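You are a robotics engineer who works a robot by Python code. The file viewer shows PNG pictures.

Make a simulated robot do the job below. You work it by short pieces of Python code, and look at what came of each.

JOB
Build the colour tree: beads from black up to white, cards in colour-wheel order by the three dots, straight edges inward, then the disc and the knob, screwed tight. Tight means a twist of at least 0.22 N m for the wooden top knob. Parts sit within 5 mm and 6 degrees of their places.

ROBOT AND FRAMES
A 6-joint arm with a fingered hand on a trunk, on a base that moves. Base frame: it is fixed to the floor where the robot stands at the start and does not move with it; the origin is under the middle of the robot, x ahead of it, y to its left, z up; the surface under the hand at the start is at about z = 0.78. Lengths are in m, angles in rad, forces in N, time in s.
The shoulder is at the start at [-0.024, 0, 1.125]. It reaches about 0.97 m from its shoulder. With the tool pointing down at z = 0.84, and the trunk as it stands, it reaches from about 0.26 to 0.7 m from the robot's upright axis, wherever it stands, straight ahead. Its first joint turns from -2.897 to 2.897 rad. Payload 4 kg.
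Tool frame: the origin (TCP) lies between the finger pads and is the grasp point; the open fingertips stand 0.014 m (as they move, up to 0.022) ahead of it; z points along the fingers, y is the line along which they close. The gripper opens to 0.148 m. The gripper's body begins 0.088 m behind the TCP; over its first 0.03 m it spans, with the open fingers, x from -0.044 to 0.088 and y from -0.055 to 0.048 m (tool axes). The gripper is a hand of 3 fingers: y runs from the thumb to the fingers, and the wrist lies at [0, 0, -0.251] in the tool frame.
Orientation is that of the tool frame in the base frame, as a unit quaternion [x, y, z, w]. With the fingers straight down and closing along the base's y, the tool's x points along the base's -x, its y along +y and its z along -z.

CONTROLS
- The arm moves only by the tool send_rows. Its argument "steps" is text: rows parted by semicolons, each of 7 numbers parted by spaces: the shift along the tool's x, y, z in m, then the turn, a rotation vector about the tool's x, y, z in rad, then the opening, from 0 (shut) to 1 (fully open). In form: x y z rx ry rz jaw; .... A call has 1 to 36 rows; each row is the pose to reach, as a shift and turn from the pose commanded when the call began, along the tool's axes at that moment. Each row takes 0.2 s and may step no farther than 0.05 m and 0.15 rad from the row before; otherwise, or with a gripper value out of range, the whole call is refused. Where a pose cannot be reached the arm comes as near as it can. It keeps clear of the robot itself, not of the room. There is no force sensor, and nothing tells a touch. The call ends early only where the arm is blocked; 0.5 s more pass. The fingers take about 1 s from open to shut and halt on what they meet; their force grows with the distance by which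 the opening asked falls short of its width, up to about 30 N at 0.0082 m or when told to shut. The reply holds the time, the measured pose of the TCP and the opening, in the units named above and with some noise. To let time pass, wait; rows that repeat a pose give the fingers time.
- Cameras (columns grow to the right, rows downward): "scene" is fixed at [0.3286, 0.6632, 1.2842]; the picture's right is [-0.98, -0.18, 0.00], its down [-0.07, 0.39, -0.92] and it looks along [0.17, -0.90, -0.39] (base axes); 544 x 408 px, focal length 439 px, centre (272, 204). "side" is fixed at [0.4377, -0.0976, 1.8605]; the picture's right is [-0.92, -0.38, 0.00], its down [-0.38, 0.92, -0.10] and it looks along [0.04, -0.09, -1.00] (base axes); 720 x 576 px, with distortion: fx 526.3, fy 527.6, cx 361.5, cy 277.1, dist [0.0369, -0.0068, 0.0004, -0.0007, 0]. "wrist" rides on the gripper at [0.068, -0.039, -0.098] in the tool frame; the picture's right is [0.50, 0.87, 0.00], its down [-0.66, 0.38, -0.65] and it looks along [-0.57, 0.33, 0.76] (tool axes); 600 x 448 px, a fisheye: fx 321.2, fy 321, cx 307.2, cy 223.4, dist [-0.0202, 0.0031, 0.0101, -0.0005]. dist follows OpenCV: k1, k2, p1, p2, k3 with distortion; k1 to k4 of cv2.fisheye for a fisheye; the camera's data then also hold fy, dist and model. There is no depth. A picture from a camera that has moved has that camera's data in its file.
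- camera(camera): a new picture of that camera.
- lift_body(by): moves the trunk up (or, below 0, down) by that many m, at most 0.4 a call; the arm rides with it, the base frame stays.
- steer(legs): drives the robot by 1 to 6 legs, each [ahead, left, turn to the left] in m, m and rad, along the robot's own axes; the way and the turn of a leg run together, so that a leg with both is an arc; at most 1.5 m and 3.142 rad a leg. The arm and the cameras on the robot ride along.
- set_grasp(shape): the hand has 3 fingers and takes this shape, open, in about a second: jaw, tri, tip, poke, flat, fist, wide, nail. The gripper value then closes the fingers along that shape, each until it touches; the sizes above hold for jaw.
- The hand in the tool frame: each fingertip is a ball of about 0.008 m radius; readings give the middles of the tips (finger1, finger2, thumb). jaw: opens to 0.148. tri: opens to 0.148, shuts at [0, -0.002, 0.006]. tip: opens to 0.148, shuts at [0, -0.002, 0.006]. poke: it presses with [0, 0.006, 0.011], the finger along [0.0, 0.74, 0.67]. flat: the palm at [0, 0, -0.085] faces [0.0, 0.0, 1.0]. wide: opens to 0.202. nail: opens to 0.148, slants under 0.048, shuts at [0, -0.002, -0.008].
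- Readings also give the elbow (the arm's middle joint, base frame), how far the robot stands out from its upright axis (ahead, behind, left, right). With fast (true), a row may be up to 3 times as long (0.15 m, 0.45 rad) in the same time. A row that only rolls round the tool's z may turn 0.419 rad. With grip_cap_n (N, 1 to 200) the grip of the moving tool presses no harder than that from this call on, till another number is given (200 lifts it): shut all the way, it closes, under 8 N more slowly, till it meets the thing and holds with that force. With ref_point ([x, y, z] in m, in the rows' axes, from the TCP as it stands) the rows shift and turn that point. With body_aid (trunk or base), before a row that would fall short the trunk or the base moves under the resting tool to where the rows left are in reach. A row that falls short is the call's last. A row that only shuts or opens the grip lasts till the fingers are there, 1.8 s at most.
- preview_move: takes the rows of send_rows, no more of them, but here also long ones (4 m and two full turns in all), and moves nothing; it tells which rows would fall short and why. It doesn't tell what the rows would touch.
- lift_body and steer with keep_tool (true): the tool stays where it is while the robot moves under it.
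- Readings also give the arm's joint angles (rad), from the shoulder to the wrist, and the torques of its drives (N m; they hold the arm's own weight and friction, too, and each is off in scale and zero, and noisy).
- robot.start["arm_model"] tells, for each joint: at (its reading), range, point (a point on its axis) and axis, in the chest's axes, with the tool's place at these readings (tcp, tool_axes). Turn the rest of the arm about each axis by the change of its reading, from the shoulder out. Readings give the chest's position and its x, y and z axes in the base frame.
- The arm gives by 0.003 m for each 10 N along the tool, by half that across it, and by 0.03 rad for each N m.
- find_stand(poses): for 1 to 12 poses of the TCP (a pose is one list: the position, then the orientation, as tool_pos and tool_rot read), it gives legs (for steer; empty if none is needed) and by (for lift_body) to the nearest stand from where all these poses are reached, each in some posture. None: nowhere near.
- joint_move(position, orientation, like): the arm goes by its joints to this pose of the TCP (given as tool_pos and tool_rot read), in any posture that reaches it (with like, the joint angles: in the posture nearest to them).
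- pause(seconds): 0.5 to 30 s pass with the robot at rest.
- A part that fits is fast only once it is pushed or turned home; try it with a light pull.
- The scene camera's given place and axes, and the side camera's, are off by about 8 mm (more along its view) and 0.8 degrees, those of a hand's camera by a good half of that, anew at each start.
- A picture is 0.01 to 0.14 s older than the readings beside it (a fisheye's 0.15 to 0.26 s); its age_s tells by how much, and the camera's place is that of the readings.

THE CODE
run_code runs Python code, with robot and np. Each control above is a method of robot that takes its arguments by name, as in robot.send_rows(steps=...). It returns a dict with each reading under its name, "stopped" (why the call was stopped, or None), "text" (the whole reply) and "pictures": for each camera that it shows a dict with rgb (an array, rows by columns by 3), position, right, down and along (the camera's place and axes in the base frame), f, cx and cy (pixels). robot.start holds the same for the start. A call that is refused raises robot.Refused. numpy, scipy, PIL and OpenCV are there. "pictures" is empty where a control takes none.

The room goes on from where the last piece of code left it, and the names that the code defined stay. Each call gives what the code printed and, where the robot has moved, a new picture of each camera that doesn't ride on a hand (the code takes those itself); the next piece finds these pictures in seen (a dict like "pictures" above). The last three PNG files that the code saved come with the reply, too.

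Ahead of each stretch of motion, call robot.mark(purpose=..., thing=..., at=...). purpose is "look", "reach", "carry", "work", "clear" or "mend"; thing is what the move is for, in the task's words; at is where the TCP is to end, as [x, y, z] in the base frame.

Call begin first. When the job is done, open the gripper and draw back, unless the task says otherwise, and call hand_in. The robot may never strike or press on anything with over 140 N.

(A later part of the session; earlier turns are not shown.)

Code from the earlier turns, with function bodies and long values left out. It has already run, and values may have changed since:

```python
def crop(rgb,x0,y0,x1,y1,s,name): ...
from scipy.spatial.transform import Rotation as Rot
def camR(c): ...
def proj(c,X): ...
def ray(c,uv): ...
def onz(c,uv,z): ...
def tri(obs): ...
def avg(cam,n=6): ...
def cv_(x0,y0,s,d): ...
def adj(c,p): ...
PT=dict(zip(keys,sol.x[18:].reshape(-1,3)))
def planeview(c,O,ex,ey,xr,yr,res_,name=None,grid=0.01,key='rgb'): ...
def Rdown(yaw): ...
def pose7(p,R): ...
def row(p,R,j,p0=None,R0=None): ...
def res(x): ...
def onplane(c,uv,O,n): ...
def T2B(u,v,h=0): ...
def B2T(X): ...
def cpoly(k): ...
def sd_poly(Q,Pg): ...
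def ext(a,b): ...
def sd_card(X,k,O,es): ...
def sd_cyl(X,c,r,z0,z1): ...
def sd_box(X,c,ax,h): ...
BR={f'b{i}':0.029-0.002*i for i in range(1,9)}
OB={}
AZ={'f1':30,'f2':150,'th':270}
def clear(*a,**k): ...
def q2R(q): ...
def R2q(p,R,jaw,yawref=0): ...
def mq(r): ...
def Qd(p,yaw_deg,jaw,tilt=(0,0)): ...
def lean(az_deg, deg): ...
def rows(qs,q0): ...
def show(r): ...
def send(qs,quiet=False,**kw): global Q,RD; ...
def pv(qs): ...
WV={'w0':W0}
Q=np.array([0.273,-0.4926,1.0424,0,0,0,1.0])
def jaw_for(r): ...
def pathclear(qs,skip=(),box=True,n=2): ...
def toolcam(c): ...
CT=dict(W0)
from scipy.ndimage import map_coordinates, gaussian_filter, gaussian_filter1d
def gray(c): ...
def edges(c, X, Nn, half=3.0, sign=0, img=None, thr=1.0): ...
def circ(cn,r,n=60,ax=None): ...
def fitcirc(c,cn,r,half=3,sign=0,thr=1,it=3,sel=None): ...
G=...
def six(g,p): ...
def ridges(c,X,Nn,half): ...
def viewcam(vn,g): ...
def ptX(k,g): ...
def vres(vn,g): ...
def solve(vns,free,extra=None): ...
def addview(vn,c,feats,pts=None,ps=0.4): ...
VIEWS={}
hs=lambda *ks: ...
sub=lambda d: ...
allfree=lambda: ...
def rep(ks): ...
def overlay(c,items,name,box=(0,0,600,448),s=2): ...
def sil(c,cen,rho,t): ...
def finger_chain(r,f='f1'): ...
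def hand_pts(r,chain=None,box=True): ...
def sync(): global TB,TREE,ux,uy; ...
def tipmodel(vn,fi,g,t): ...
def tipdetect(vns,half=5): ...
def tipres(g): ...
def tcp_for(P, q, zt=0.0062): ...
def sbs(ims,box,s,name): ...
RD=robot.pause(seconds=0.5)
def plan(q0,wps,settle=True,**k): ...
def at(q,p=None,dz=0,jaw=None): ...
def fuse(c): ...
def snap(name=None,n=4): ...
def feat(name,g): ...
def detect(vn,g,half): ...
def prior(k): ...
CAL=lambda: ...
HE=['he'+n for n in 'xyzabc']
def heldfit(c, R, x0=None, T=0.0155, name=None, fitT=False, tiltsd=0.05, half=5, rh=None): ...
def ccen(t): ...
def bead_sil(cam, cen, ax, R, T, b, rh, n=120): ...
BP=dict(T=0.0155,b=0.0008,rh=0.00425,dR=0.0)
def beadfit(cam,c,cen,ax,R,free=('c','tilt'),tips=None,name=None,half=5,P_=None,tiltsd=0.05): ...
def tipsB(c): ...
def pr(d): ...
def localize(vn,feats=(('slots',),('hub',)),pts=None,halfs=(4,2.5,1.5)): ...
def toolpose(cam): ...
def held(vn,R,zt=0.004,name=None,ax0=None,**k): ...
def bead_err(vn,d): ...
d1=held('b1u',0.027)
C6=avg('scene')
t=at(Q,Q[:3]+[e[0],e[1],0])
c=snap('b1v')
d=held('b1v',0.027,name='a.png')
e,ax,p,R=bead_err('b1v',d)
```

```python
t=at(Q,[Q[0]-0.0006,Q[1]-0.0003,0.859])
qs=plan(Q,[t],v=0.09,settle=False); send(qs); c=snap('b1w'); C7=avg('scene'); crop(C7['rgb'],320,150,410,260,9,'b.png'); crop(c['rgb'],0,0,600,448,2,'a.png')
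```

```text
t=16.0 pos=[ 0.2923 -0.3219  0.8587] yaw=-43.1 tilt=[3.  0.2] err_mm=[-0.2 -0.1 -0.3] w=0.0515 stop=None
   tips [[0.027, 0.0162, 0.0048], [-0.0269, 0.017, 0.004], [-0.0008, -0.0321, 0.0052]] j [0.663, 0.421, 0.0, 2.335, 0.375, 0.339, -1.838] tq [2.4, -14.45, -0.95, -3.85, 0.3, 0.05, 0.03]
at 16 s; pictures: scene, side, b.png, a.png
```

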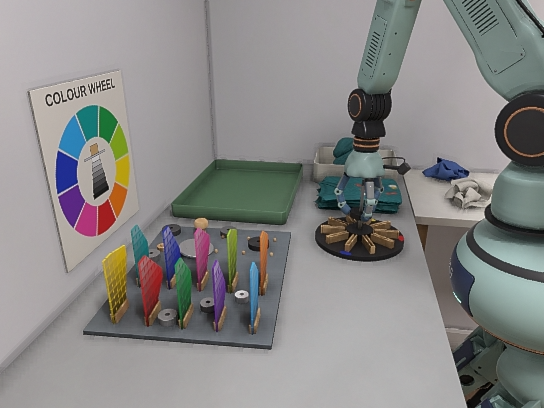

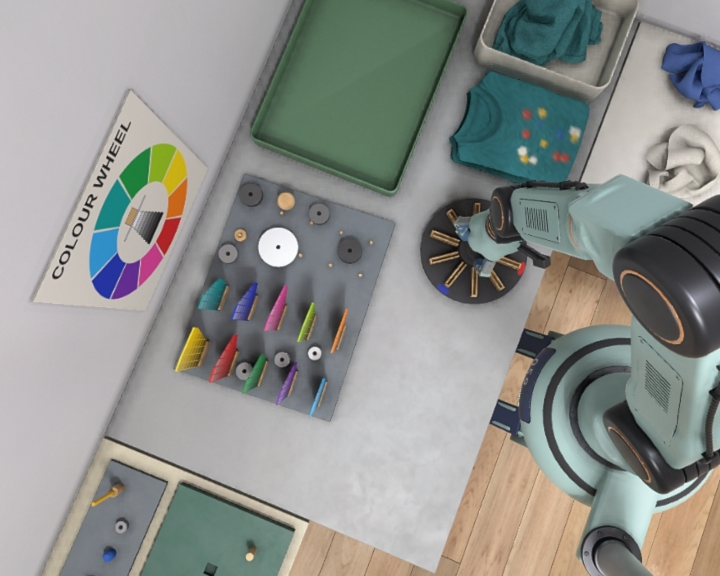

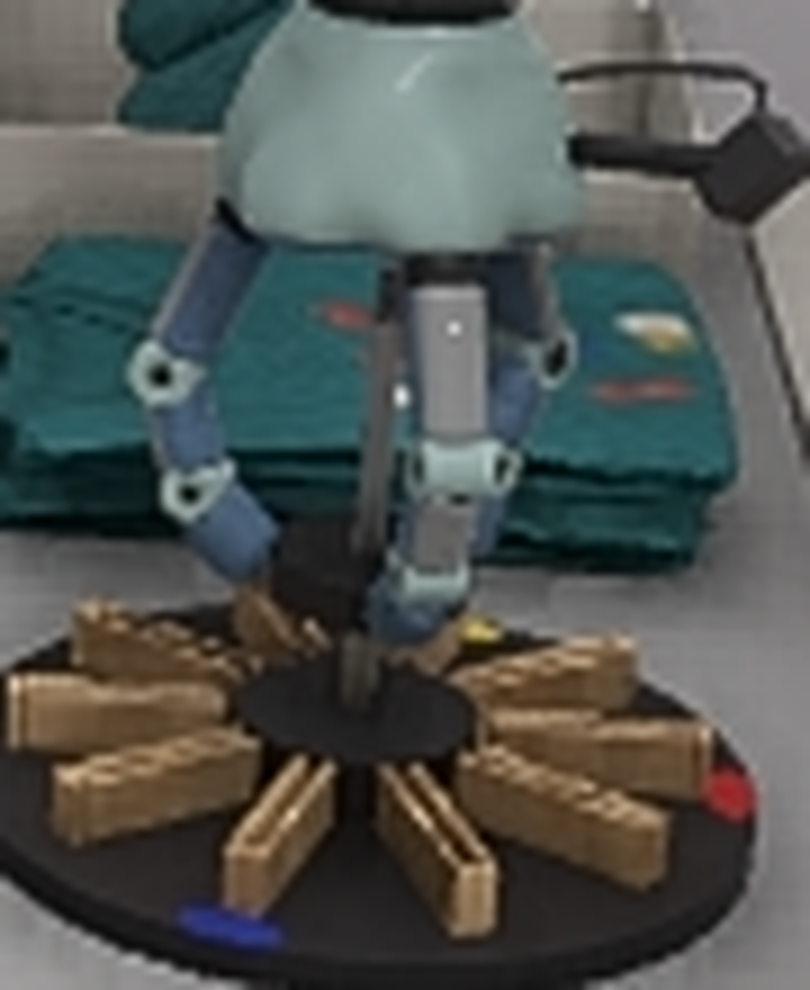

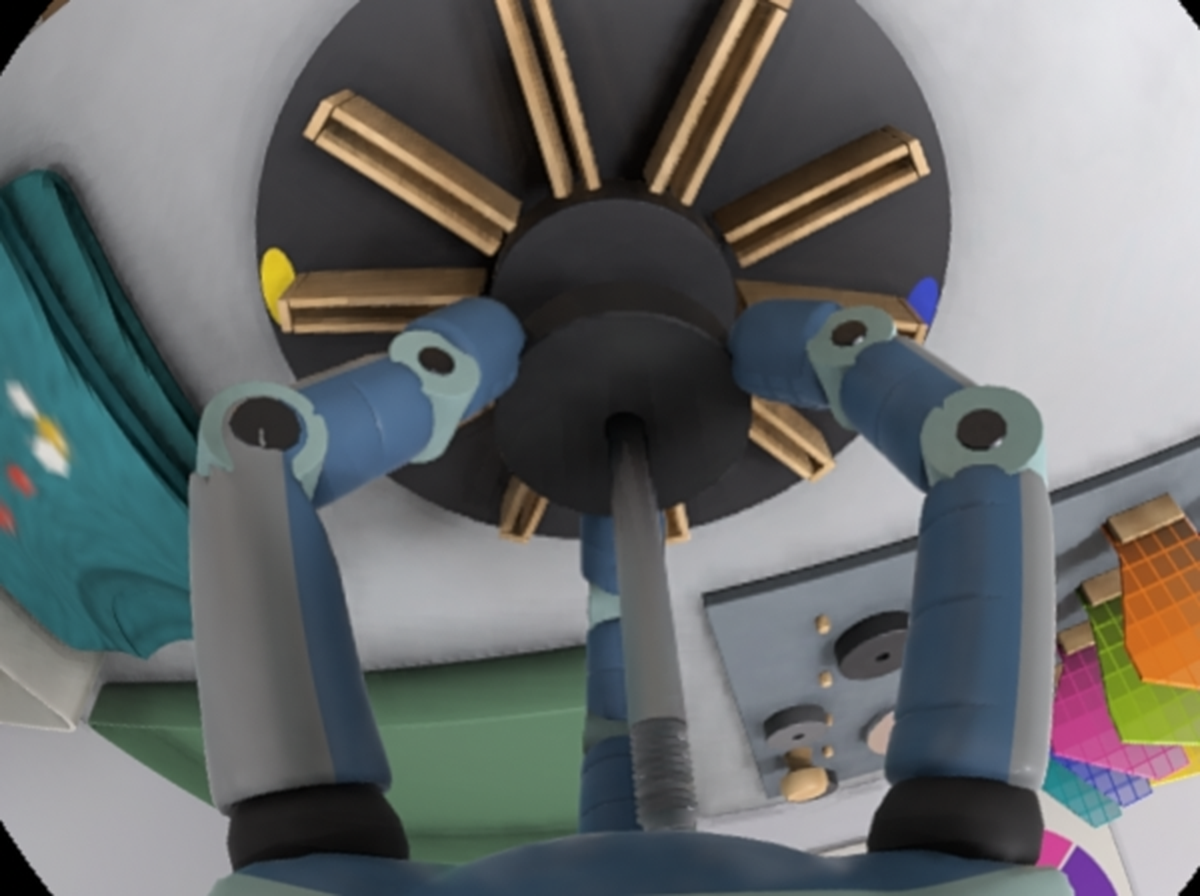

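```python
crop(c['rgb'],300,340,365,425,12,'a.png')
_hp=hand_pts
def hand_pts(r,chain=None,box=False):
    Pn,Rr,L=_hp(r,chain,False); Rr=np.where(Rr==0.0085,0.0105,Rr); ex=[];el=[]
    for f,az in AZ.items():
        e=np.array([np.cos(np.radians(az)),np.sin(np.radians(az)),0]); ex.append(e*(r+0.002)+[0,0,0.0105]); el.append(f)
    return np.vstack([Pn,ex]),np.r_[Rr,[0.008]*3],np.r_[L,el]
sync(); OB.pop('b1',None)
def scan(b,yaws,tilt=(0,0),z=0.806,m=0.011,gone=()):
    out=[]
    for yd in yaws:
        q=Qd([0,0,z],yd,0,tilt); q[:2]=tcp_for(PT[b],q)[:2]; out.append((yd,*clear(q[:3],q2R(q),BR[b]+m,skip=[b,*gone],n=1)[0]))
    print(b,sorted(out,key=lambda t:-t[1])[:8])
scan('b2',range(-150,30,3))
scan('b3',range(-170,30,3),lean(170,8.5),z=0.808,gone=['b2'])
scan('b4',range(-170,30,3),gone=['b2','b3'])
scan('b5',range(-170,45,3),lean(180,5),z=0.807,gone=['b2','b3','b4'])
```

```text
scale 1.0070633723142894 rot 0.09386591029401908 dz -0.001951794893577774
b2 [(-117, 7.8, 'peg1', 'th'), (3, 7.7, 'peg1', 'f1'), (-114, 6.8, 'peg4', 'f1'), (6, 6.8, 'peg4', 'f2'), (-120, 6.6, 'peg1', 'th'), (0, 6.4, 'peg1', 'f1'), (-123, 5.5, 'peg1', 'th'), (-3, 5.3, 'peg1', 'f1')]
b3 [(-122, 21.1, 'wall', 'f1'), (-2, 21.0, 'knob', 'f1'), (-125, 19.7, 'wall', 'f1'), (-5, 19.7, 'wall', 'f2'), (-119, 19.5, 'knob', 'th'), (-128, 18.5, 'wall', 'f1'), (-8, 18.5, 'wall', 'f2'), (1, 18.3, 'knob', 'f1')]
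b4 [(-116, 6.5, 'peg5', 'f1'), (4, 6.5, 'peg5', 'f2'), (-119, 5.5, 'knob', 'f1'), (1, 5.5, 'knob', 'f2'), (-113, 5.4, 'peg5', 'f1'), (7, 5.4, 'peg5', 'f2'), (-110, 4.2, 'peg5', 'f1'), (10, 4.2, 'peg5', 'f2')]
b5 [(43, 12.0, 'disc', 'f1'), (40, 10.6, 'stand', 'th'), (37, 9.1, 'stand', 'th'), (-86, 7.5, 'stand', 'f2'), (34, 7.5, 'stand', 'th'), (-65, 7.2, 'teal', 'f1'), (-89, 5.9, 'stand', 'f2'), (-83, 5.9, 'blue', 'cam')]
at 16 s; pictures: a.png
```

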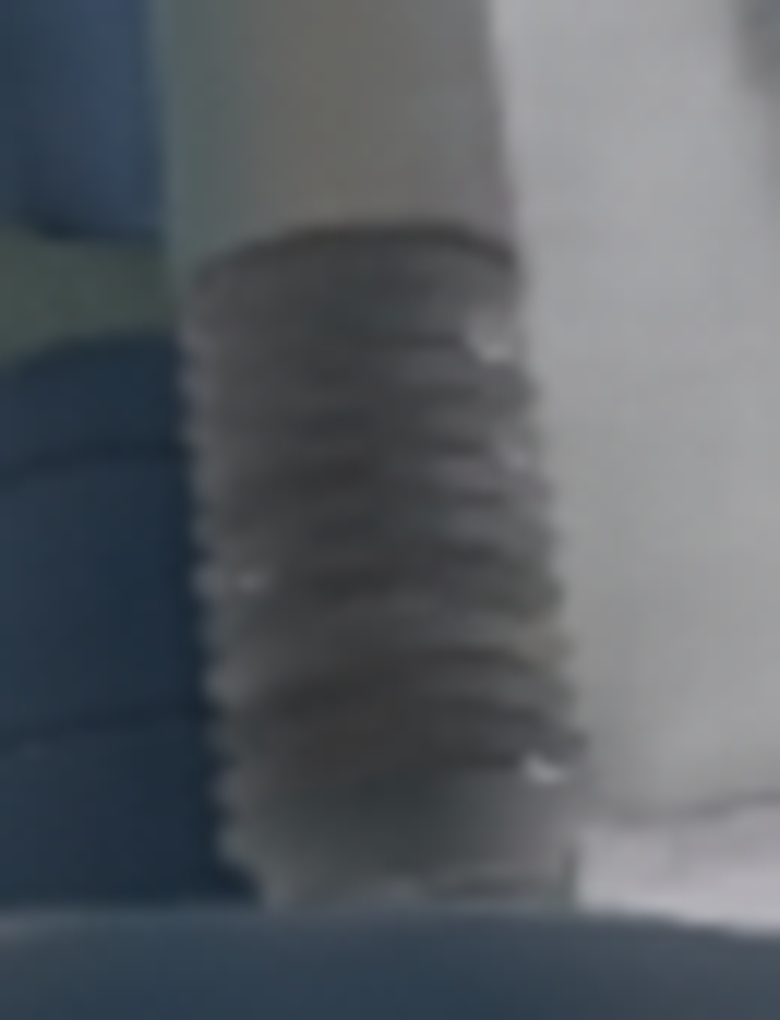

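```python
robot.mark(purpose='clear',thing='black bead',at=[0.293,-0.322,0.965])
send([at(Q,jaw=0.45)],quiet=True)
robot.mark(purpose='reach',thing='second bead (very dark grey)',at=[*PT['b2'][:2],0.806])
j=jaw_for(BR['b2']+0.012)
hv=Qd([*PT['b2'][:2],0.842],-117,j)
qs=plan(Q,[Qd([Q[0],Q[1],0.985],-62,0.45),Qd([0.49,-0.245,0.93],-110,j),hv],blend=[0.035,0.06]); print(len(qs),pathclear(qs),pv(qs))
send(qs); c=snap('b2h'); crop(c['rgb'],0,0,600,448,2,'a.png')
```

```text
15 [(10.1, 'rod', 'palm'), (26.4, 'b2', 'f1'), (31.7, 'peg1', 'th'), (48.1, 'peg4', 'f1')] every row is in reach
t=20.1 pos=[ 0.5288 -0.225   0.8426] yaw=-117.1 tilt=[0.1 0.1] err_mm=[0.9 0.5 0.6] w=0.0577 stop=None
   tips [[0.0318, 0.0188, 0.0058], [-0.032, 0.0181, 0.0064], [0.0003, -0.0372, 0.006]] j [0.204, 0.677, 0.0, 1.731, 0.047, 0.606, 0.23] tq [0.73, -20.72, -0.88, -5.62, 0.27, 0.03, -0.04]
at 20 s; pictures: scene, side, a.png
```

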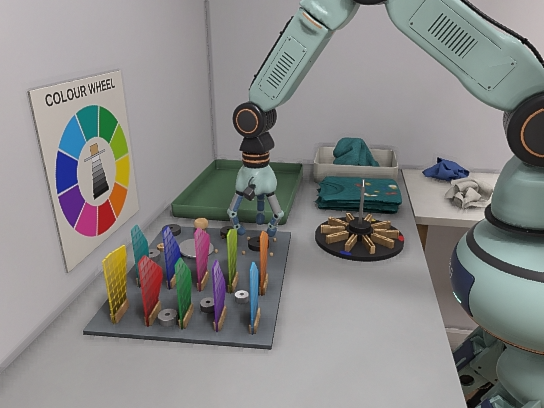

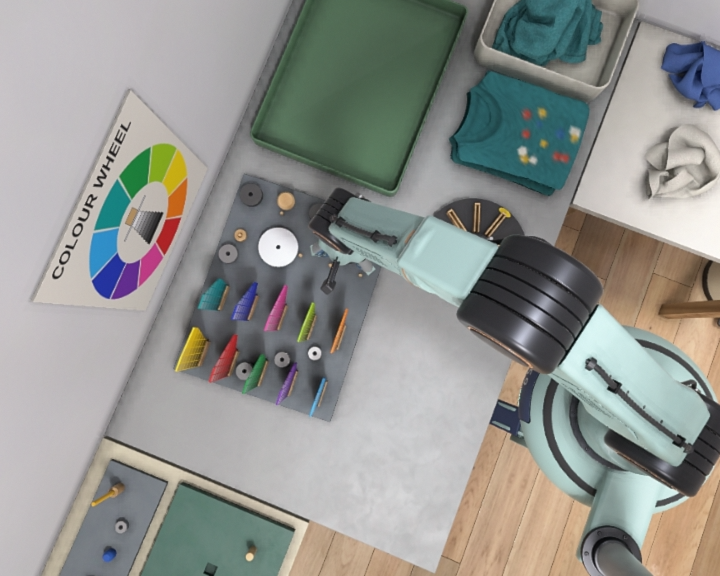

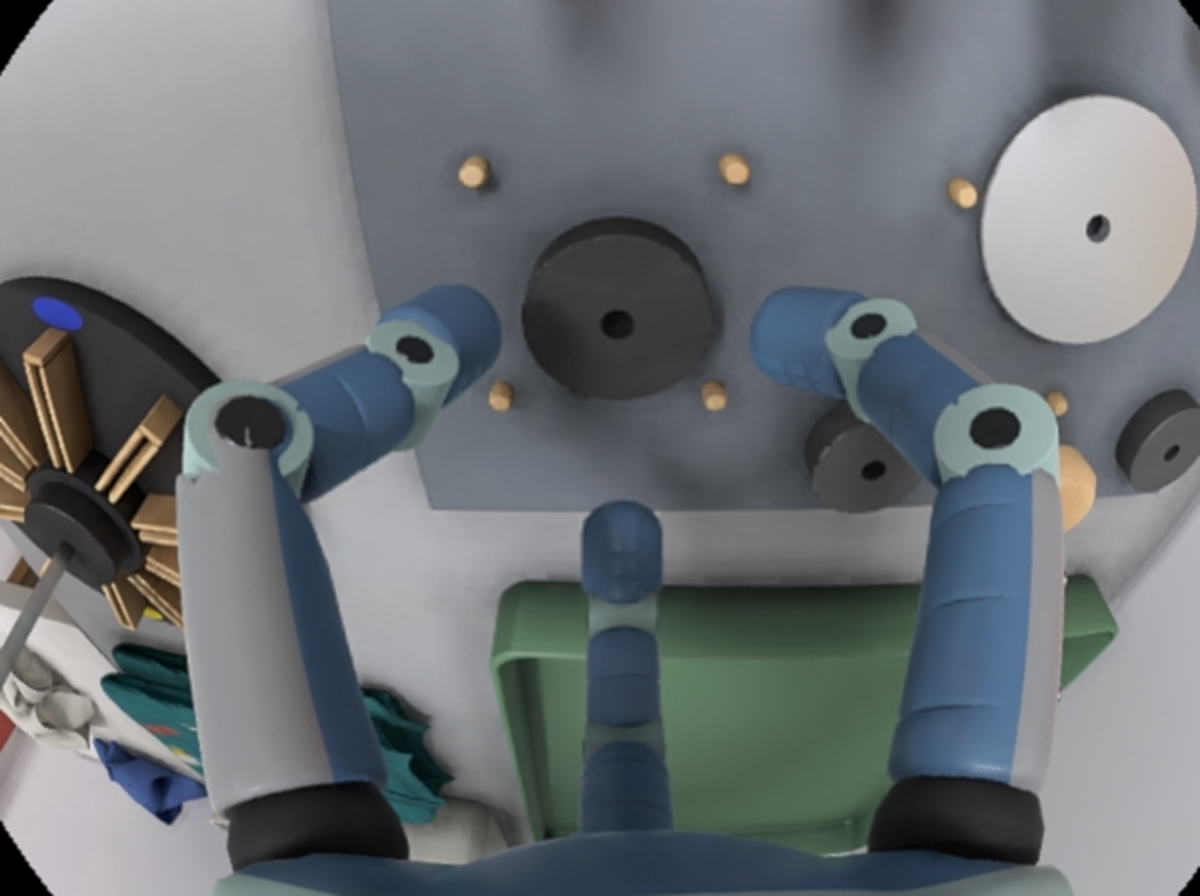

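```python
addview('b2h',WV['b2h'],hs('b2','b4','b3'),cv_(0,0,2,dict(b2=(617,324),b4=(874,470),b3=(1172,453),disc=(1098,228),B=(431,508))))
addview('b1w',WV['b1w'],[('slots',)],cv_(0,0,2,dict(b2=(882,657),b4=(798,736),B=(705,606))))
VIEWS['b1u']['pts']=cv_(0,0,2,dict(b2=(834,523),b4=(769,613),disc=(881,617)))
FROZEN=['S1','C1','w0','w1','b1h','b1g','b1t','b1u','b1v']
sd=solve(list(VIEWS),CAL())
for half in (2.5,1.2):
    for vn in ('b2h','b1w'): detect(vn,G,half)
    sd=solve(list(VIEWS),CAL())
rep(['tx','ty','tth','zs','zh','zb','zrod','b2x','b2y','b1r','rh','rhub','rend','wall','PBz','PAz','PCz']+HE)
for vn in VIEWS: r=vres(vn,G); print(vn,len(r),np.median(np.abs(r)).round(2), (six(G,vn+'_')*1000).round(1) if vn[0] not in 'SC' else '')
d=held('b1v',0.027); bead_err('b1v',d)
cam=viewcam('b2h',G); d=beadfit(cam,WV['b2h'],ptX('b2',G),[0,0,-1],0.025,free=('R',),tips=tipsB(WV['b2h'])); pr(d)
```

```text
tx=293.86±0.68 ty=-321.10±0.68 tth=13.44±2.62 zs=806.92±2.42 zh=806.58±2.43 zb=799.78±2.39 zrod=934.54±2.40 b2x=527.95±0.69 b2y=-225.66±0.71 b1r=26.62±0.12 rh=4.19±0.04 rhub=33.02±0.10 rend=92.42±0.27 wall=3.99±0.02 PBz=783.68±2.42 PAz=784.36±2.64 PCz=784.11±2.48 hex=-1.96±0.82 hey=-1.87±1.66 hez=-2.65±1.87 hea=-5.78±1.14 heb=5.25±1.83 hec=-0.39±2.12
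S1 214 0.14 
C1 28 0.24 
w0 244 0.2 [-0.1 -0.1 -0.1 -0.2  0.1  0.4]
w1 249 0.13 [-0.1  0.1  0.  -0.2  0.1  1. ]
b1h 146 0.31 [-0.7 -0.7  0.2 -0.2 -0.6 -2.5]
b1g 77 0.73 [ 0.9  0.5 -0.5  6.  -0.5 -1.1]
b1t 225 0.12 [ 0.3  0.1 -0.3  0.  -0.4 -1.2]
b1u 194 0.15 [ 0.4 -0.  -0.5  0.2 -0.2 -0.7]
b1v 179 0.23 [-0.2 -0.4  0.8 -0.7 -0.6 -0.3]
b2h 58 0.29 [ 0.   0.1  0.7 -0.7  0.3  1.4]
b1w 115 0.19 [-0.3  0.1 -0.6  1.   0.8 -0.2]
{'c': array([-1.37,  1.43,  3.68]), 'ax': array([-39.18, -31.7 , 998.73]), 'T': np.float64(14.6), 'b': np.float64(0.5), 'rh': np.float64(4.22), 'R': np.float64(26.8), 'res': 0.51, 'n': 108}
  tips centre (array([-0.0002, -0.0003]), np.float64(0.031838529232852485))
rod-bottom mm [-0.71 -0.45 10.23] bead tilt deg [0.18 0.27] tool [ 0.2926 -0.321   0.943 ] tool-cmd [-235.36  -95.49  100.99]
{'c': array([ 528.04, -225.83,  799.78]), 'ax': array([    0.,     0., -1000.]), 'T': np.float64(14.6), 'b': np.float64(0.5), 'rh': np.float64(4.22), 'R': np.float64(24.41), 'res': 0.51, 'n': 145}
at 20 s; pictures: none, as the robot has not moved
```

```python
RB={'b1':0.027,'b2':0.0246}
def over_rod(q,d,gap=0.006):
    R=q2R(q); q=q.copy(); q[:3]=np.array([G['tx'],G['ty'],G['zrod']+gap])-R@(d['c']+d['ax']*0.015); return q
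def nominal_held(q,z): 
    R=q2R(q); return dict(c=np.array([-0.0012,0.001,z-G['zb']-0.001]),ax=R.T@[0,0,-1.])
g=at(Q,[G['b2x'],G['b2y'],0.806])
send(np.vstack([plan(Q,[g],v=0.07,settle=False),at(g,jaw=0)]),grip_cap_n=10)
robot.mark(purpose='carry',thing='second bead (very dark grey)',at=[0.294,-0.321,0.86]); OB.pop('b2')
t=over_rod(Q,nominal_held(Q,0.806))
qs=plan(Q,[at(Q,dz=0.05),at(t,[0.40,-0.28,0.975]),at(t,dz=0.022),t],vs=[0.12,0.21,0.21,0.06],blend=[0.03,0.06,0.018]); print(len(qs),pathclear(qs),pv(qs))
if 0.04<RD['grip_width']<0.052:
    send(qs); c=snap('b2u'); localize('b2u'); d=held('b2u',RB['b2'],zt=0.005,name='a.png'); e,ax,p,R=bead_err('b2u',d)
```

```text
t=22.3 pos=[ 0.5277 -0.226   0.8067] yaw=-117.1 tilt=[0. 0.] err_mm=[-0.2 -0.3  0.7] w=0.0445 stop=None
   tips [[0.0263, 0.0148, 0.0068], [-0.025, 0.015, 0.0059], [0.0001, -0.0301, 0.0066]] j [0.204, 0.75, 0.0, 1.723, 0.054, 0.538, 0.223] tq [1.43, -20.61, -0.52, -5.17, 0.16, 0.12, 0.03]
12 [(6.1, 'rod', 'f2'), (21.6, 'peg2', 'f2'), (21.8, 'peg4', 'f1'), (37.5, 'peg0', 'f2')] every row is in reach
t=25.0 pos=[ 0.2927 -0.3191  0.9612] yaw=-117.1 tilt=[ 0.2 -0. ] err_mm=[-0.8  0.5  0.4] w=0.0445 stop=None
   tips [[0.0263, 0.0148, 0.0068], [-0.025, 0.015, 0.0059], [0.0001, -0.0301, 0.0066]] j [0.651, 0.126, 0.0, 2.337, 0.15, 0.579, -0.302] tq [1.08, -11.21, -0.86, -5.91, 0.16, 0.18, 0.1]
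loc b2u 183 0.18 [-0.23  1.59  0.15  3.    0.27 -0.38]
{'c': array([-0.64,  0.98,  3.19]), 'ax': array([  0.57,   8.24, 999.97]), 'T': np.float64(14.6), 'b': np.float64(0.5), 'rh': np.float64(4.22), 'R': np.float64(24.4), 'res': 0.94, 'n': 98}
  tips centre (array([ 0.0006, -0.0003]), np.float64(0.029811763799415907))
rod-bottom mm [ 0.87 -2.95 -7.89] bead tilt deg [0.46 0.11] tool [ 0.2923 -0.3172  0.9606] tool-cmd [-1.24  2.39 -0.13]
at 25 s; pictures: scene, side, a.png
```

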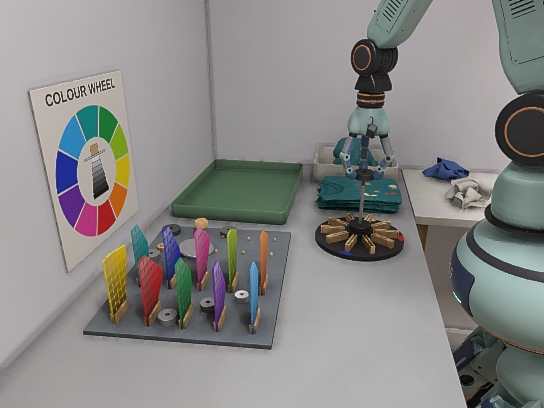

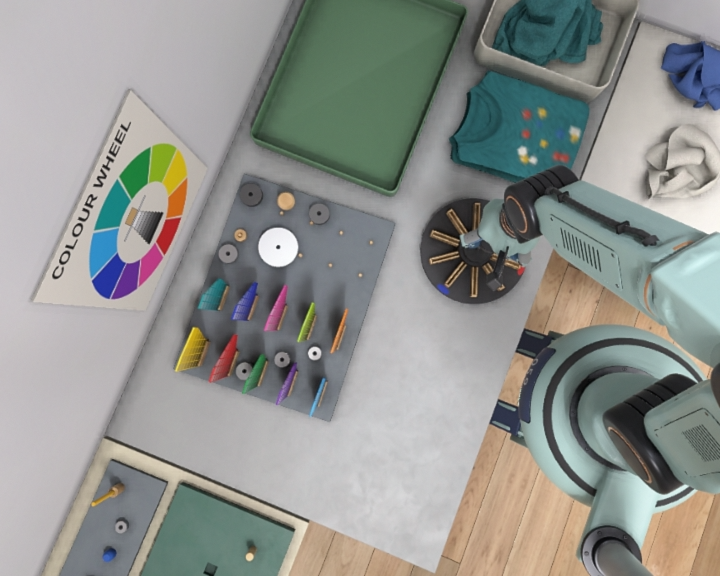

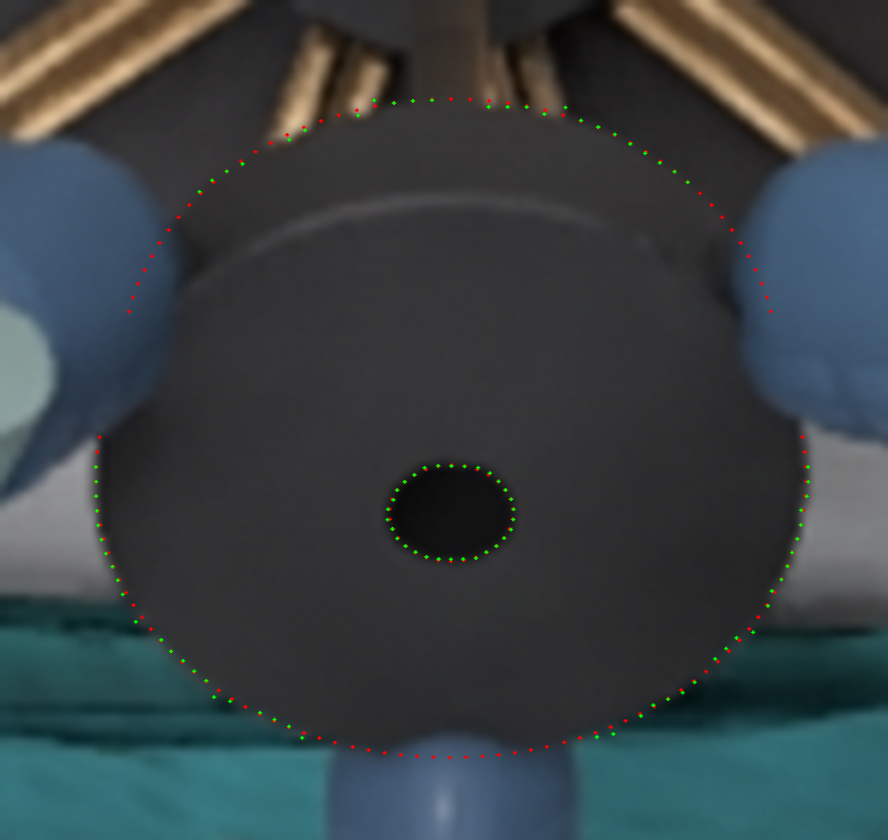

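```python
C8=avg('scene'); S8=avg('side')
VIEWS['b2u']['pts']={}
sd=solve(list(VIEWS),CAL()); rep(['tx','ty','zs','zb','zrod']+HE)
for vn in VIEWS: print(vn,(six(G,vn+'_')*1000).round(1) if vn[0] not in 'SC' else '',end='; ')
print()
Ca=viewcam('C1',G); Sa=viewcam('S1',G)
def ov_bead(cam,vn,d,R_):
    p,R=toolpose(viewcam(vn,G)); return proj(cam,bead_sil(cam,p+R@d['c'],R@d['ax'],R_,0.015,0.0005,0.0042,48)[0])
d1=held('b1u',0.027); bead_err('b1u',d1); d=held('b2u',0.0246); e,ax,p,R=bead_err('b2u',d); d2=held('b2u',0.0254,zt=0.007); bead_err('b2u',d2)
rod=proj(Ca,[[G['tx'],G['ty'],z] for z in np.linspace(0.85,G['zrod'],8)])
overlay(C6,[(ov_bead(Ca,'b1u',d1,0.027),(255,0,0)),(rod,(255,255,0))],'a.png',(335,155,395,200),18)
overlay(C8,[(ov_bead(Ca,'b2u',d,0.0246),(255,0,0)),(ov_bead(Ca,'b2u',d2,0.0254),(0,255,0)),(rod,(255,255,0))],'b.png',(335,155,395,200),18)
crop(WV['b2u']['rgb'],0,0,600,448,2,'c.png')
```

```text
tx=293.01±0.45 ty=-322.09±0.44 zs=807.13±2.42 zb=799.79±2.38 zrod=934.83±2.39 hex=-3.24±0.57 hey=-2.14±1.62 hez=-3.41±1.79 hea=-5.50±1.11 heb=7.37±1.60 hec=-3.23±1.72
S1 ; C1 ; w0 [-0.2 -0.1 -0.1 -0.1  0.2  0.5]; w1 [-0.2  0.2  0.1  0.   0.2  1.1]; b1h [-0.9  0.2  0.2  0.1 -0.5 -2.3]; b1g [ 0.5  1.4 -0.6  6.8 -0.3 -0.9]; b1t [ 0.4  0.1 -0.3  0.  -0.5 -1. ]; b1u [ 0.4 -0.1 -0.5  0.1 -0.3 -0.6]; b1v [-0.1 -0.5  0.7 -0.8 -0.6 -0.3]; b2h [ 0.1 -0.3  0.6 -1.1  0.5  1.2]; b1w [-0.3 -0.  -0.6  0.9  0.9 -0. ]; b2u [-0.1  0.6  0.2  0.8 -0.  -0.3]; 
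{'c': array([-1.11,  0.14,  3.08]), 'ax': array([-33.87, -36.65, 998.75]), 'T': np.float64(14.6), 'b': np.float64(0.5), 'rh': np.float64(4.22), 'R': np.float64(26.8), 'res': 0.51, 'n': 105}
  tips centre (array([-0.0006, -0.0004]), np.float64(0.031654826408539935))
rod-bottom mm [ 0.87  0.49 -5.54] bead tilt deg [-0.14  0.23] tool [ 0.2913 -0.3222  0.9585] tool-cmd [-2.23 -2.57 -2.28]
{'c': array([-0.52, -0.26,  2.84]), 'ax': array([  2.79,   3.67, 999.99]), 'T': np.float64(14.6), 'b': np.float64(0.5), 'rh': np.float64(4.22), 'R': np.float64(24.4), 'res': 0.95, 'n': 97}
  tips centre (array([ 0.0006, -0.0003]), np.float64(0.029811763799415907))
rod-bottom mm [ 0.94 -3.38 -8.16] bead tilt deg [0.3  0.22] tool [ 0.2925 -0.3184  0.9608] tool-cmd [-1.06  1.16  0.07]
{'c': array([-2.55,  0.99,  5.88]), 'ax': array([  0.14,  10.85, 999.94]), 'T': np.float64(14.6), 'b': np.float64(0.5), 'rh': np.float64(4.22), 'R': np.float64(25.2), 'res': 1.0, 'n': 98}
  tips centre (array([ 0.0006, -0.0003]), np.float64(0.029811763799415907))
rod-bottom mm [ 0.68 -0.93 -5.11] bead tilt deg [ 0.6 -0.1] tool [ 0.2925 -0.3184  0.9608] tool-cmd [-1.06  1.16  0.07]
at 25 s; pictures: a.png, b.png, c.png
```

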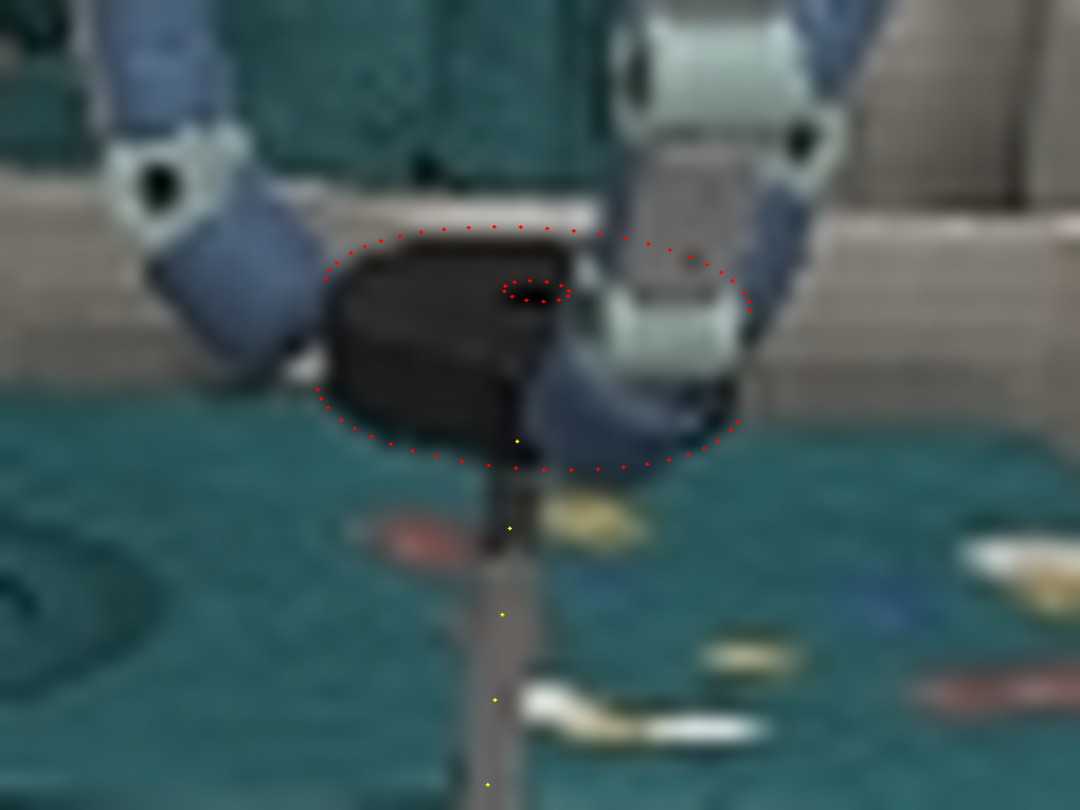

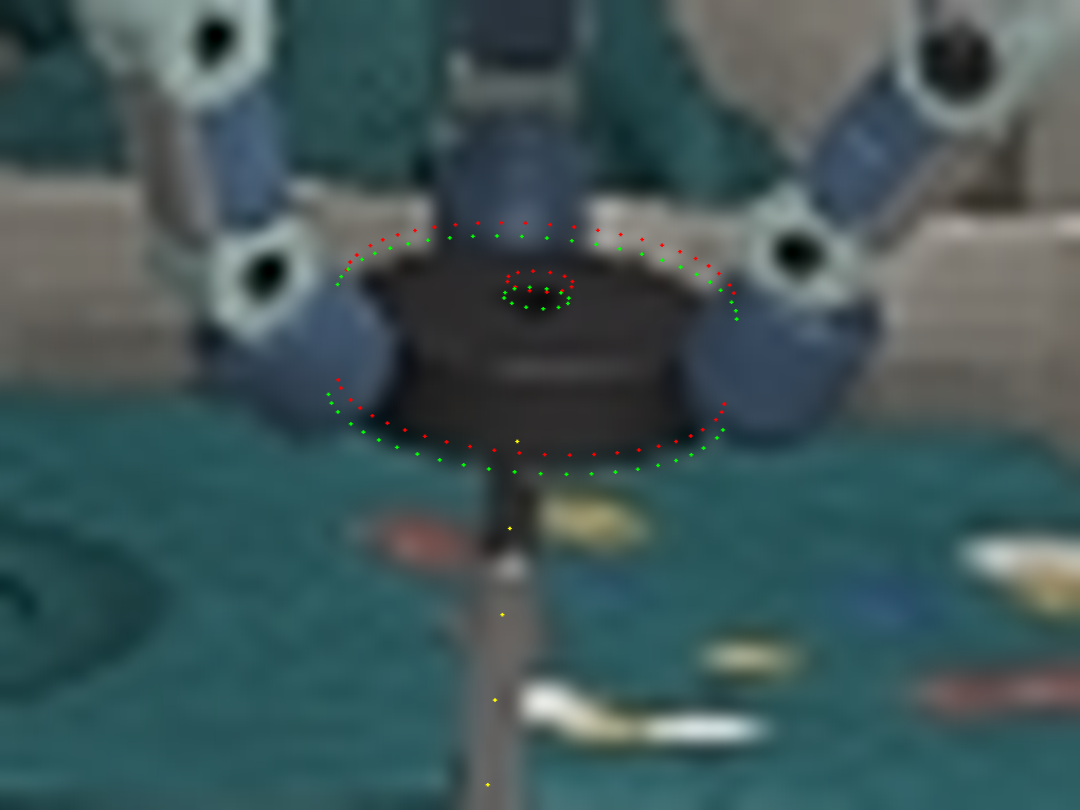

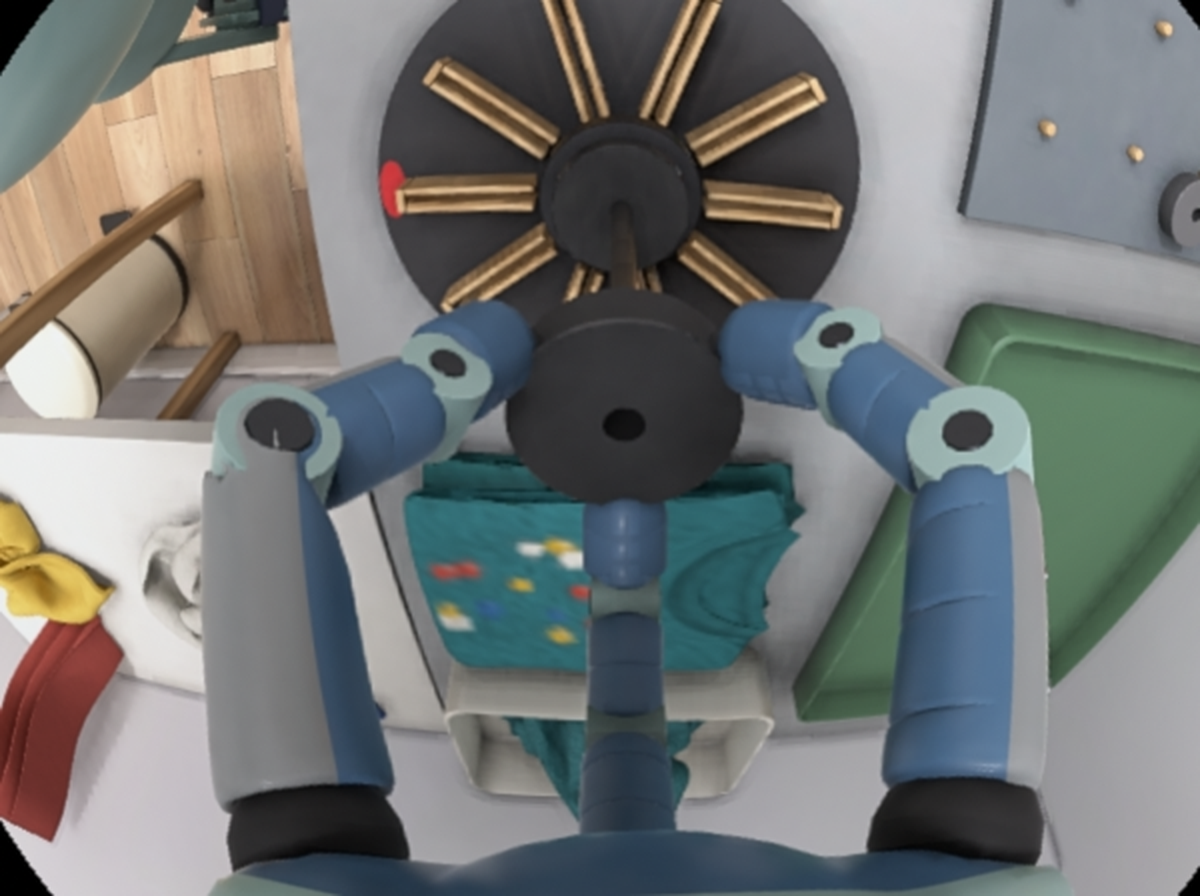

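```python
for vn,C_,nm in (('b1u',C6,'a.png'),('b2u',C8,'b.png')):
    p,R=toolpose(viewcam(vn,G)); it=[]
    for t in WV[vn]['rd']['fingertips']: it.append((proj(Ca,sil(Ca,p+R@np.array(t),0.0105,np.linspace(0,6.28,24))[0]),(255,0,0)))
    for z in (-0.152,-0.165): it.append((proj(Ca,p+circ([0,0,z],0.03,30)[0]@R.T),(0,255,0)))
    overlay(C_,it,nm,(335,85,400,190),11)
cam=viewcam('b2h',G); d=beadfit(cam,WV['b2h'],ptX('b2',G),[0,0,-1],0.025,free=('R','T'),tips=tipsB(WV['b2h']),name='c.png'); pr(d)
```

```text
{'c': array([ 527.08, -225.65,  799.79]), 'ax': array([    0.,     0., -1000.]), 'T': np.float64(13.65), 'b': np.float64(0.5), 'rh': np.float64(4.22), 'R': np.float64(24.6), 'res': 0.5, 'n': 145}
at 25 s; pictures: a.png, b.png, c.png
```

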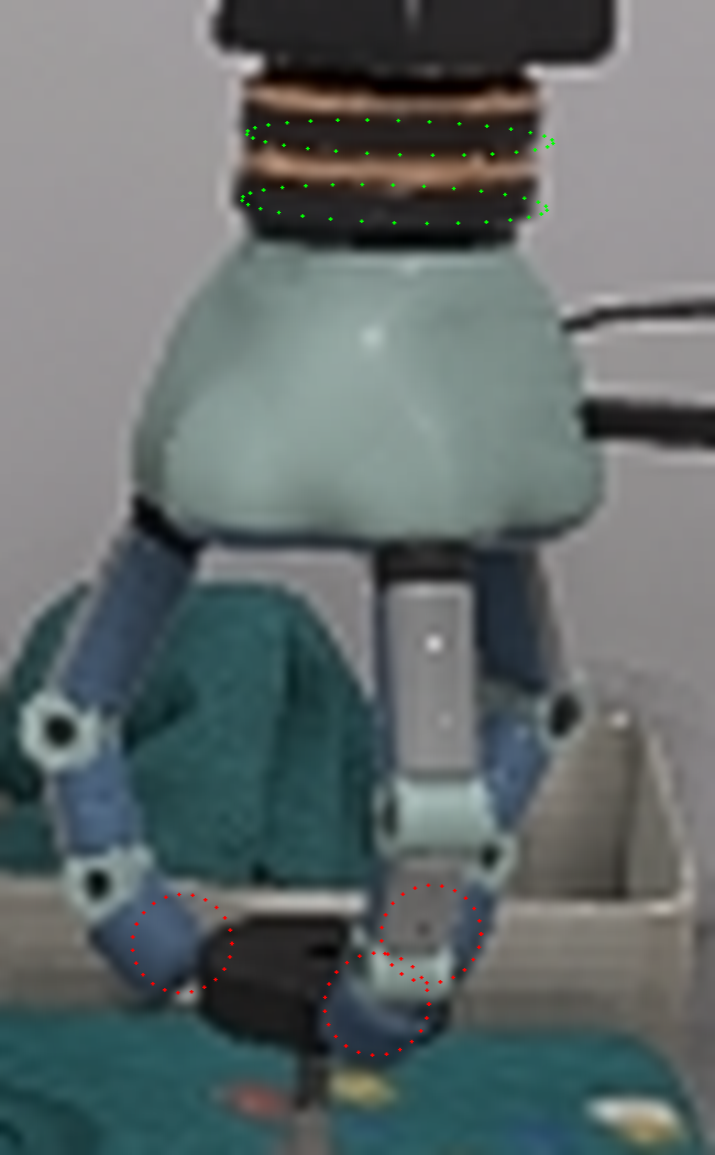

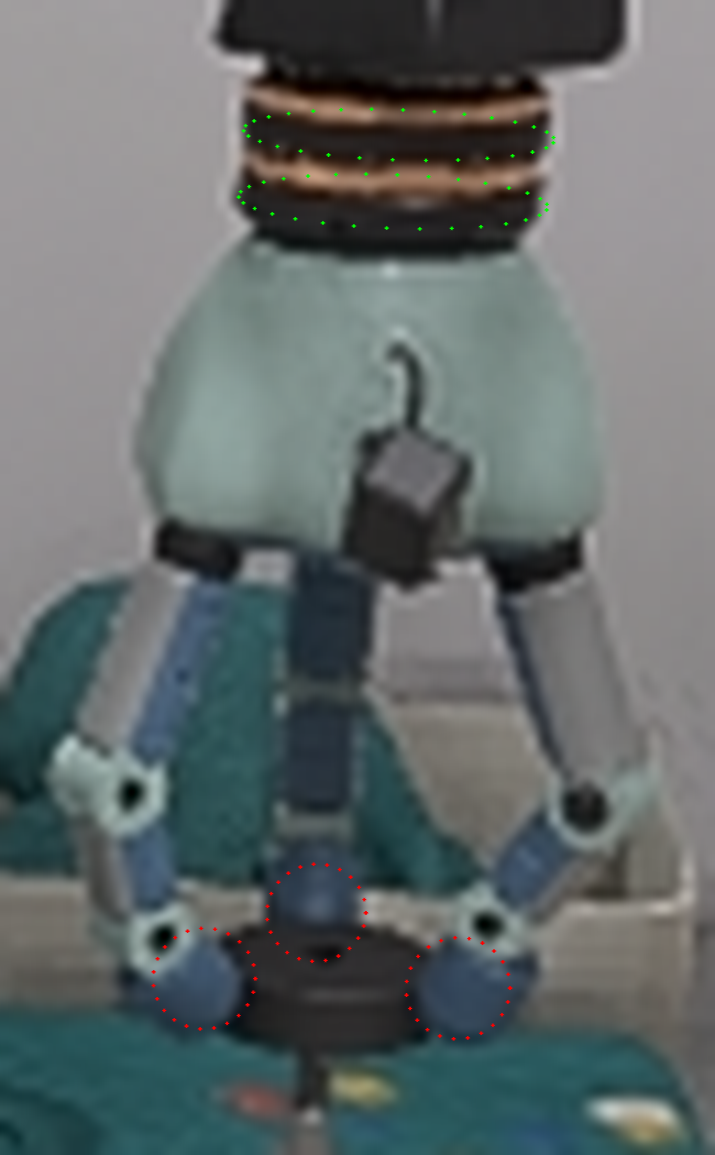

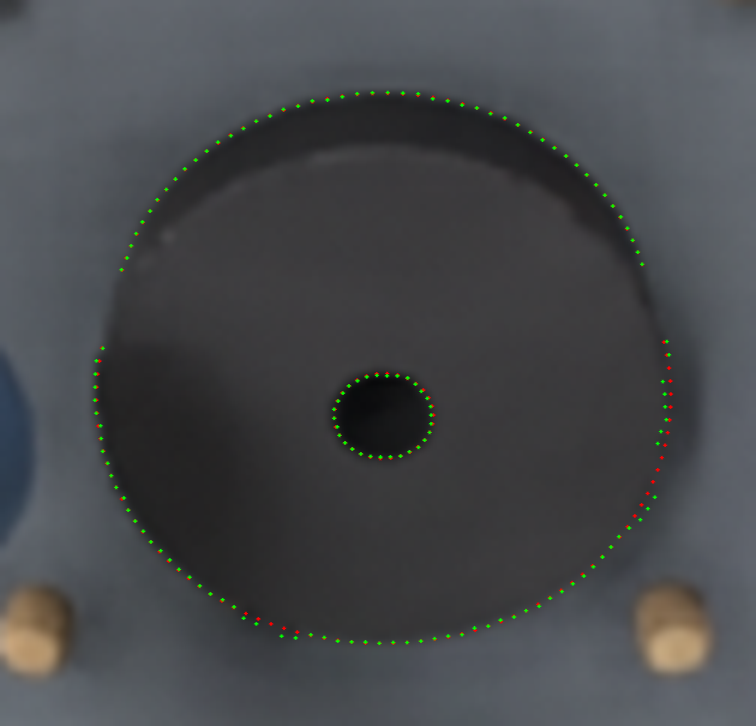

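```python
BP.update(T=0.0139); RB={f'b{i}':BR[f'b{i}'] for i in range(1,9)}
def bead_err(vn,d):
    p,R=toolpose(viewcam(vn,G)); ax=R@d['ax']; top=p+R@d['c']; bot=top+ax*0.014
    e=np.array([G['tx'],G['ty'],G['zrod']])-bot; print('rod-bottom mm',(e*1000).round(2),'bead tilt deg',np.degrees(ax[:2]).round(2),'tool',p.round(4),'tool-cmd',((p-WV[vn]['Q'][:3])*1000).round(2)); return e,ax,p,R
d=held('b2u',0.025); e,ax,p,R=bead_err('b2u',d)
def thread(e,p,depth=0.016,k=0.6):
    cr=e+k*(p-Q[:3]); t=at(Q,Q[:3]+cr); print('corr',(cr*1000).round(2))
    return plan(Q,[at(t,dz=0.003),at(t,dz=-depth)],vs=[0.02,0.03],blend=0.002)
send(thread(e,p)); c=snap('b2v'); localize('b2v'); d=held('b2v',0.025,name='a.png',half=3); e,ax,p,R=bead_err('b2v',d)
```

```text
{'c': array([-1.26,  0.24,  4.03]), 'ax': array([  6.19,  -0.36, 999.98]), 'T': np.float64(13.9), 'b': np.float64(0.5), 'rh': np.float64(4.22), 'R': np.float64(24.8), 'res': 1.01, 'n': 99}
  tips centre (array([ 0.0006, -0.0003]), np.float64(0.029811763799415907))
rod-bottom mm [ 0.87 -2.57 -7.97] bead tilt deg [0.19 0.5 ] tool [ 0.2925 -0.3184  0.9608] tool-cmd [-1.06  1.16  0.07]
corr [ 0.23 -1.87 -7.93]
t=26.2 pos=[ 0.2924 -0.3206  0.9395] yaw=-117.1 tilt=[0. 0.] err_mm=[-1.3  0.9  2.7] w=0.045 stop=None
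   tips [[0.0248, 0.0147, 0.0056], [-0.0265, 0.0154, 0.0047], [0.0001, -0.0301, 0.0066]] j [0.649, 0.185, 0.0, 2.346, 0.164, 0.513, -0.318] tq [1.17, -9.31, -0.95, -3.35, 0.35, 0.04, 0.06]
loc b2v 166 0.17 [ 0.96  0.61  0.4   0.76 -1.98  0.16]
{'c': array([0.92, 1.86, 2.51]), 'ax': array([146.33,  32.58, 988.7 ]), 'T': np.float64(13.9), 'b': np.float64(0.5), 'rh': np.float64(4.22), 'R': np.float64(24.8), 'res': 2.39, 'n': 36}
  tips centre (array([-0.0011, -0.0003]), np.float64(0.029870418071342254))
rod-bottom mm [-4.49 -3.52 12.15] bead tilt deg [5.6  6.69] tool [ 0.2941 -0.3202  0.939 ] tool-cmd [0.31 1.28 2.19]
at 26 s; pictures: scene, side, a.png
```

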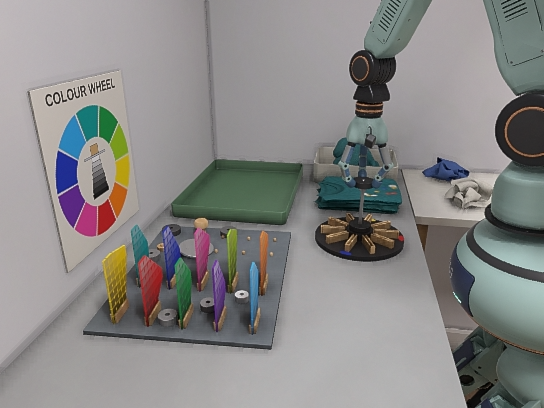

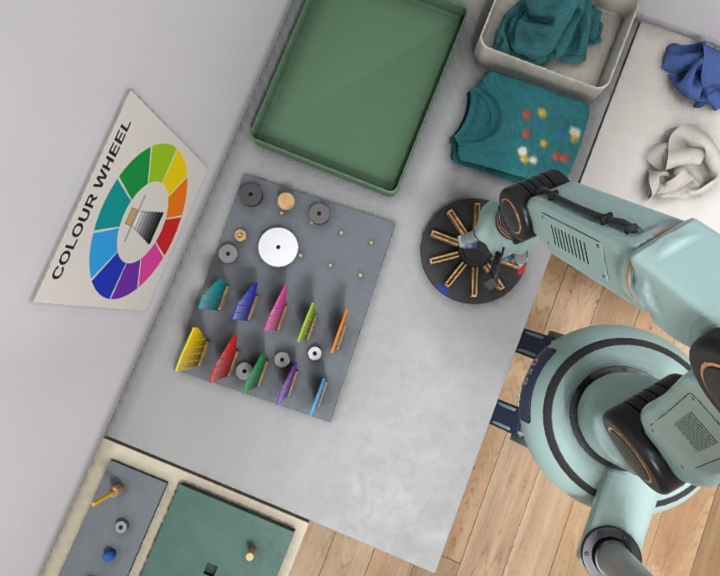

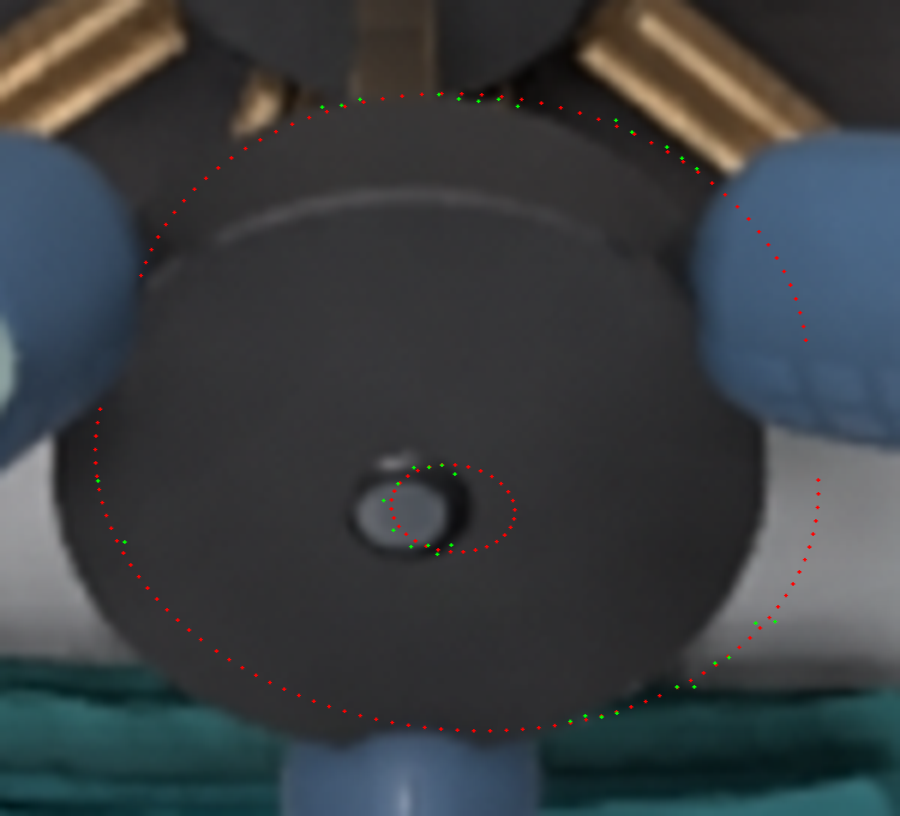

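```python
ct=adj(CT,six(G,'he')); du=held('b2u',0.025)
dv=beadfit(ct,WV['b2v'],du['c'],du['ax'],0.025,tips=WV['b2v']['rd']['fingertips'],name='a.png',half=3); pr(dv); e,ax,p,R=bead_err('b2v',dv); bead_err('b2v',du)
sbs([WV['b2u']['rgb'],WV['b2v']['rgb']],(235,130,390,270),5,'b.png')
cam=viewcam('b2v',G); overlay(WV['b2v'],[(proj(cam,circ([G['tx'],G['ty'],G['zrod']],0.0027,16)[0]),(255,0,0))],'c.png',(290,195,335,230),20)
```

```text
{'c': array([-1.26,  0.24,  4.03]), 'ax': array([  6.19,  -0.36, 999.98]), 'T': np.float64(13.9), 'b': np.float64(0.5), 'rh': np.float64(4.22), 'R': np.float64(24.8), 'res': 1.01, 'n': 99}
  tips centre (array([ 0.0006, -0.0003]), np.float64(0.029811763799415907))
{'c': array([-1.36, -0.08,  4.24]), 'ax': array([-17.38,  11.5 , 999.78]), 'T': np.float64(13.9), 'b': np.float64(0.5), 'rh': np.float64(4.22), 'R': np.float64(24.8), 'res': 0.89, 'n': 93}
rod-bottom mm [-0.43 -0.46 14.04] bead tilt deg [ 0.27 -1.12] tool [ 0.2941 -0.3202  0.939 ] tool-cmd [0.31 1.28 2.19]
rod-bottom mm [-0.76 -0.78 13.83] bead tilt deg [0.28 0.39] tool [ 0.2941 -0.3202  0.939 ] tool-cmd [0.31 1.28 2.19]
at 26 s; pictures: a.png, b.png, c.png
```

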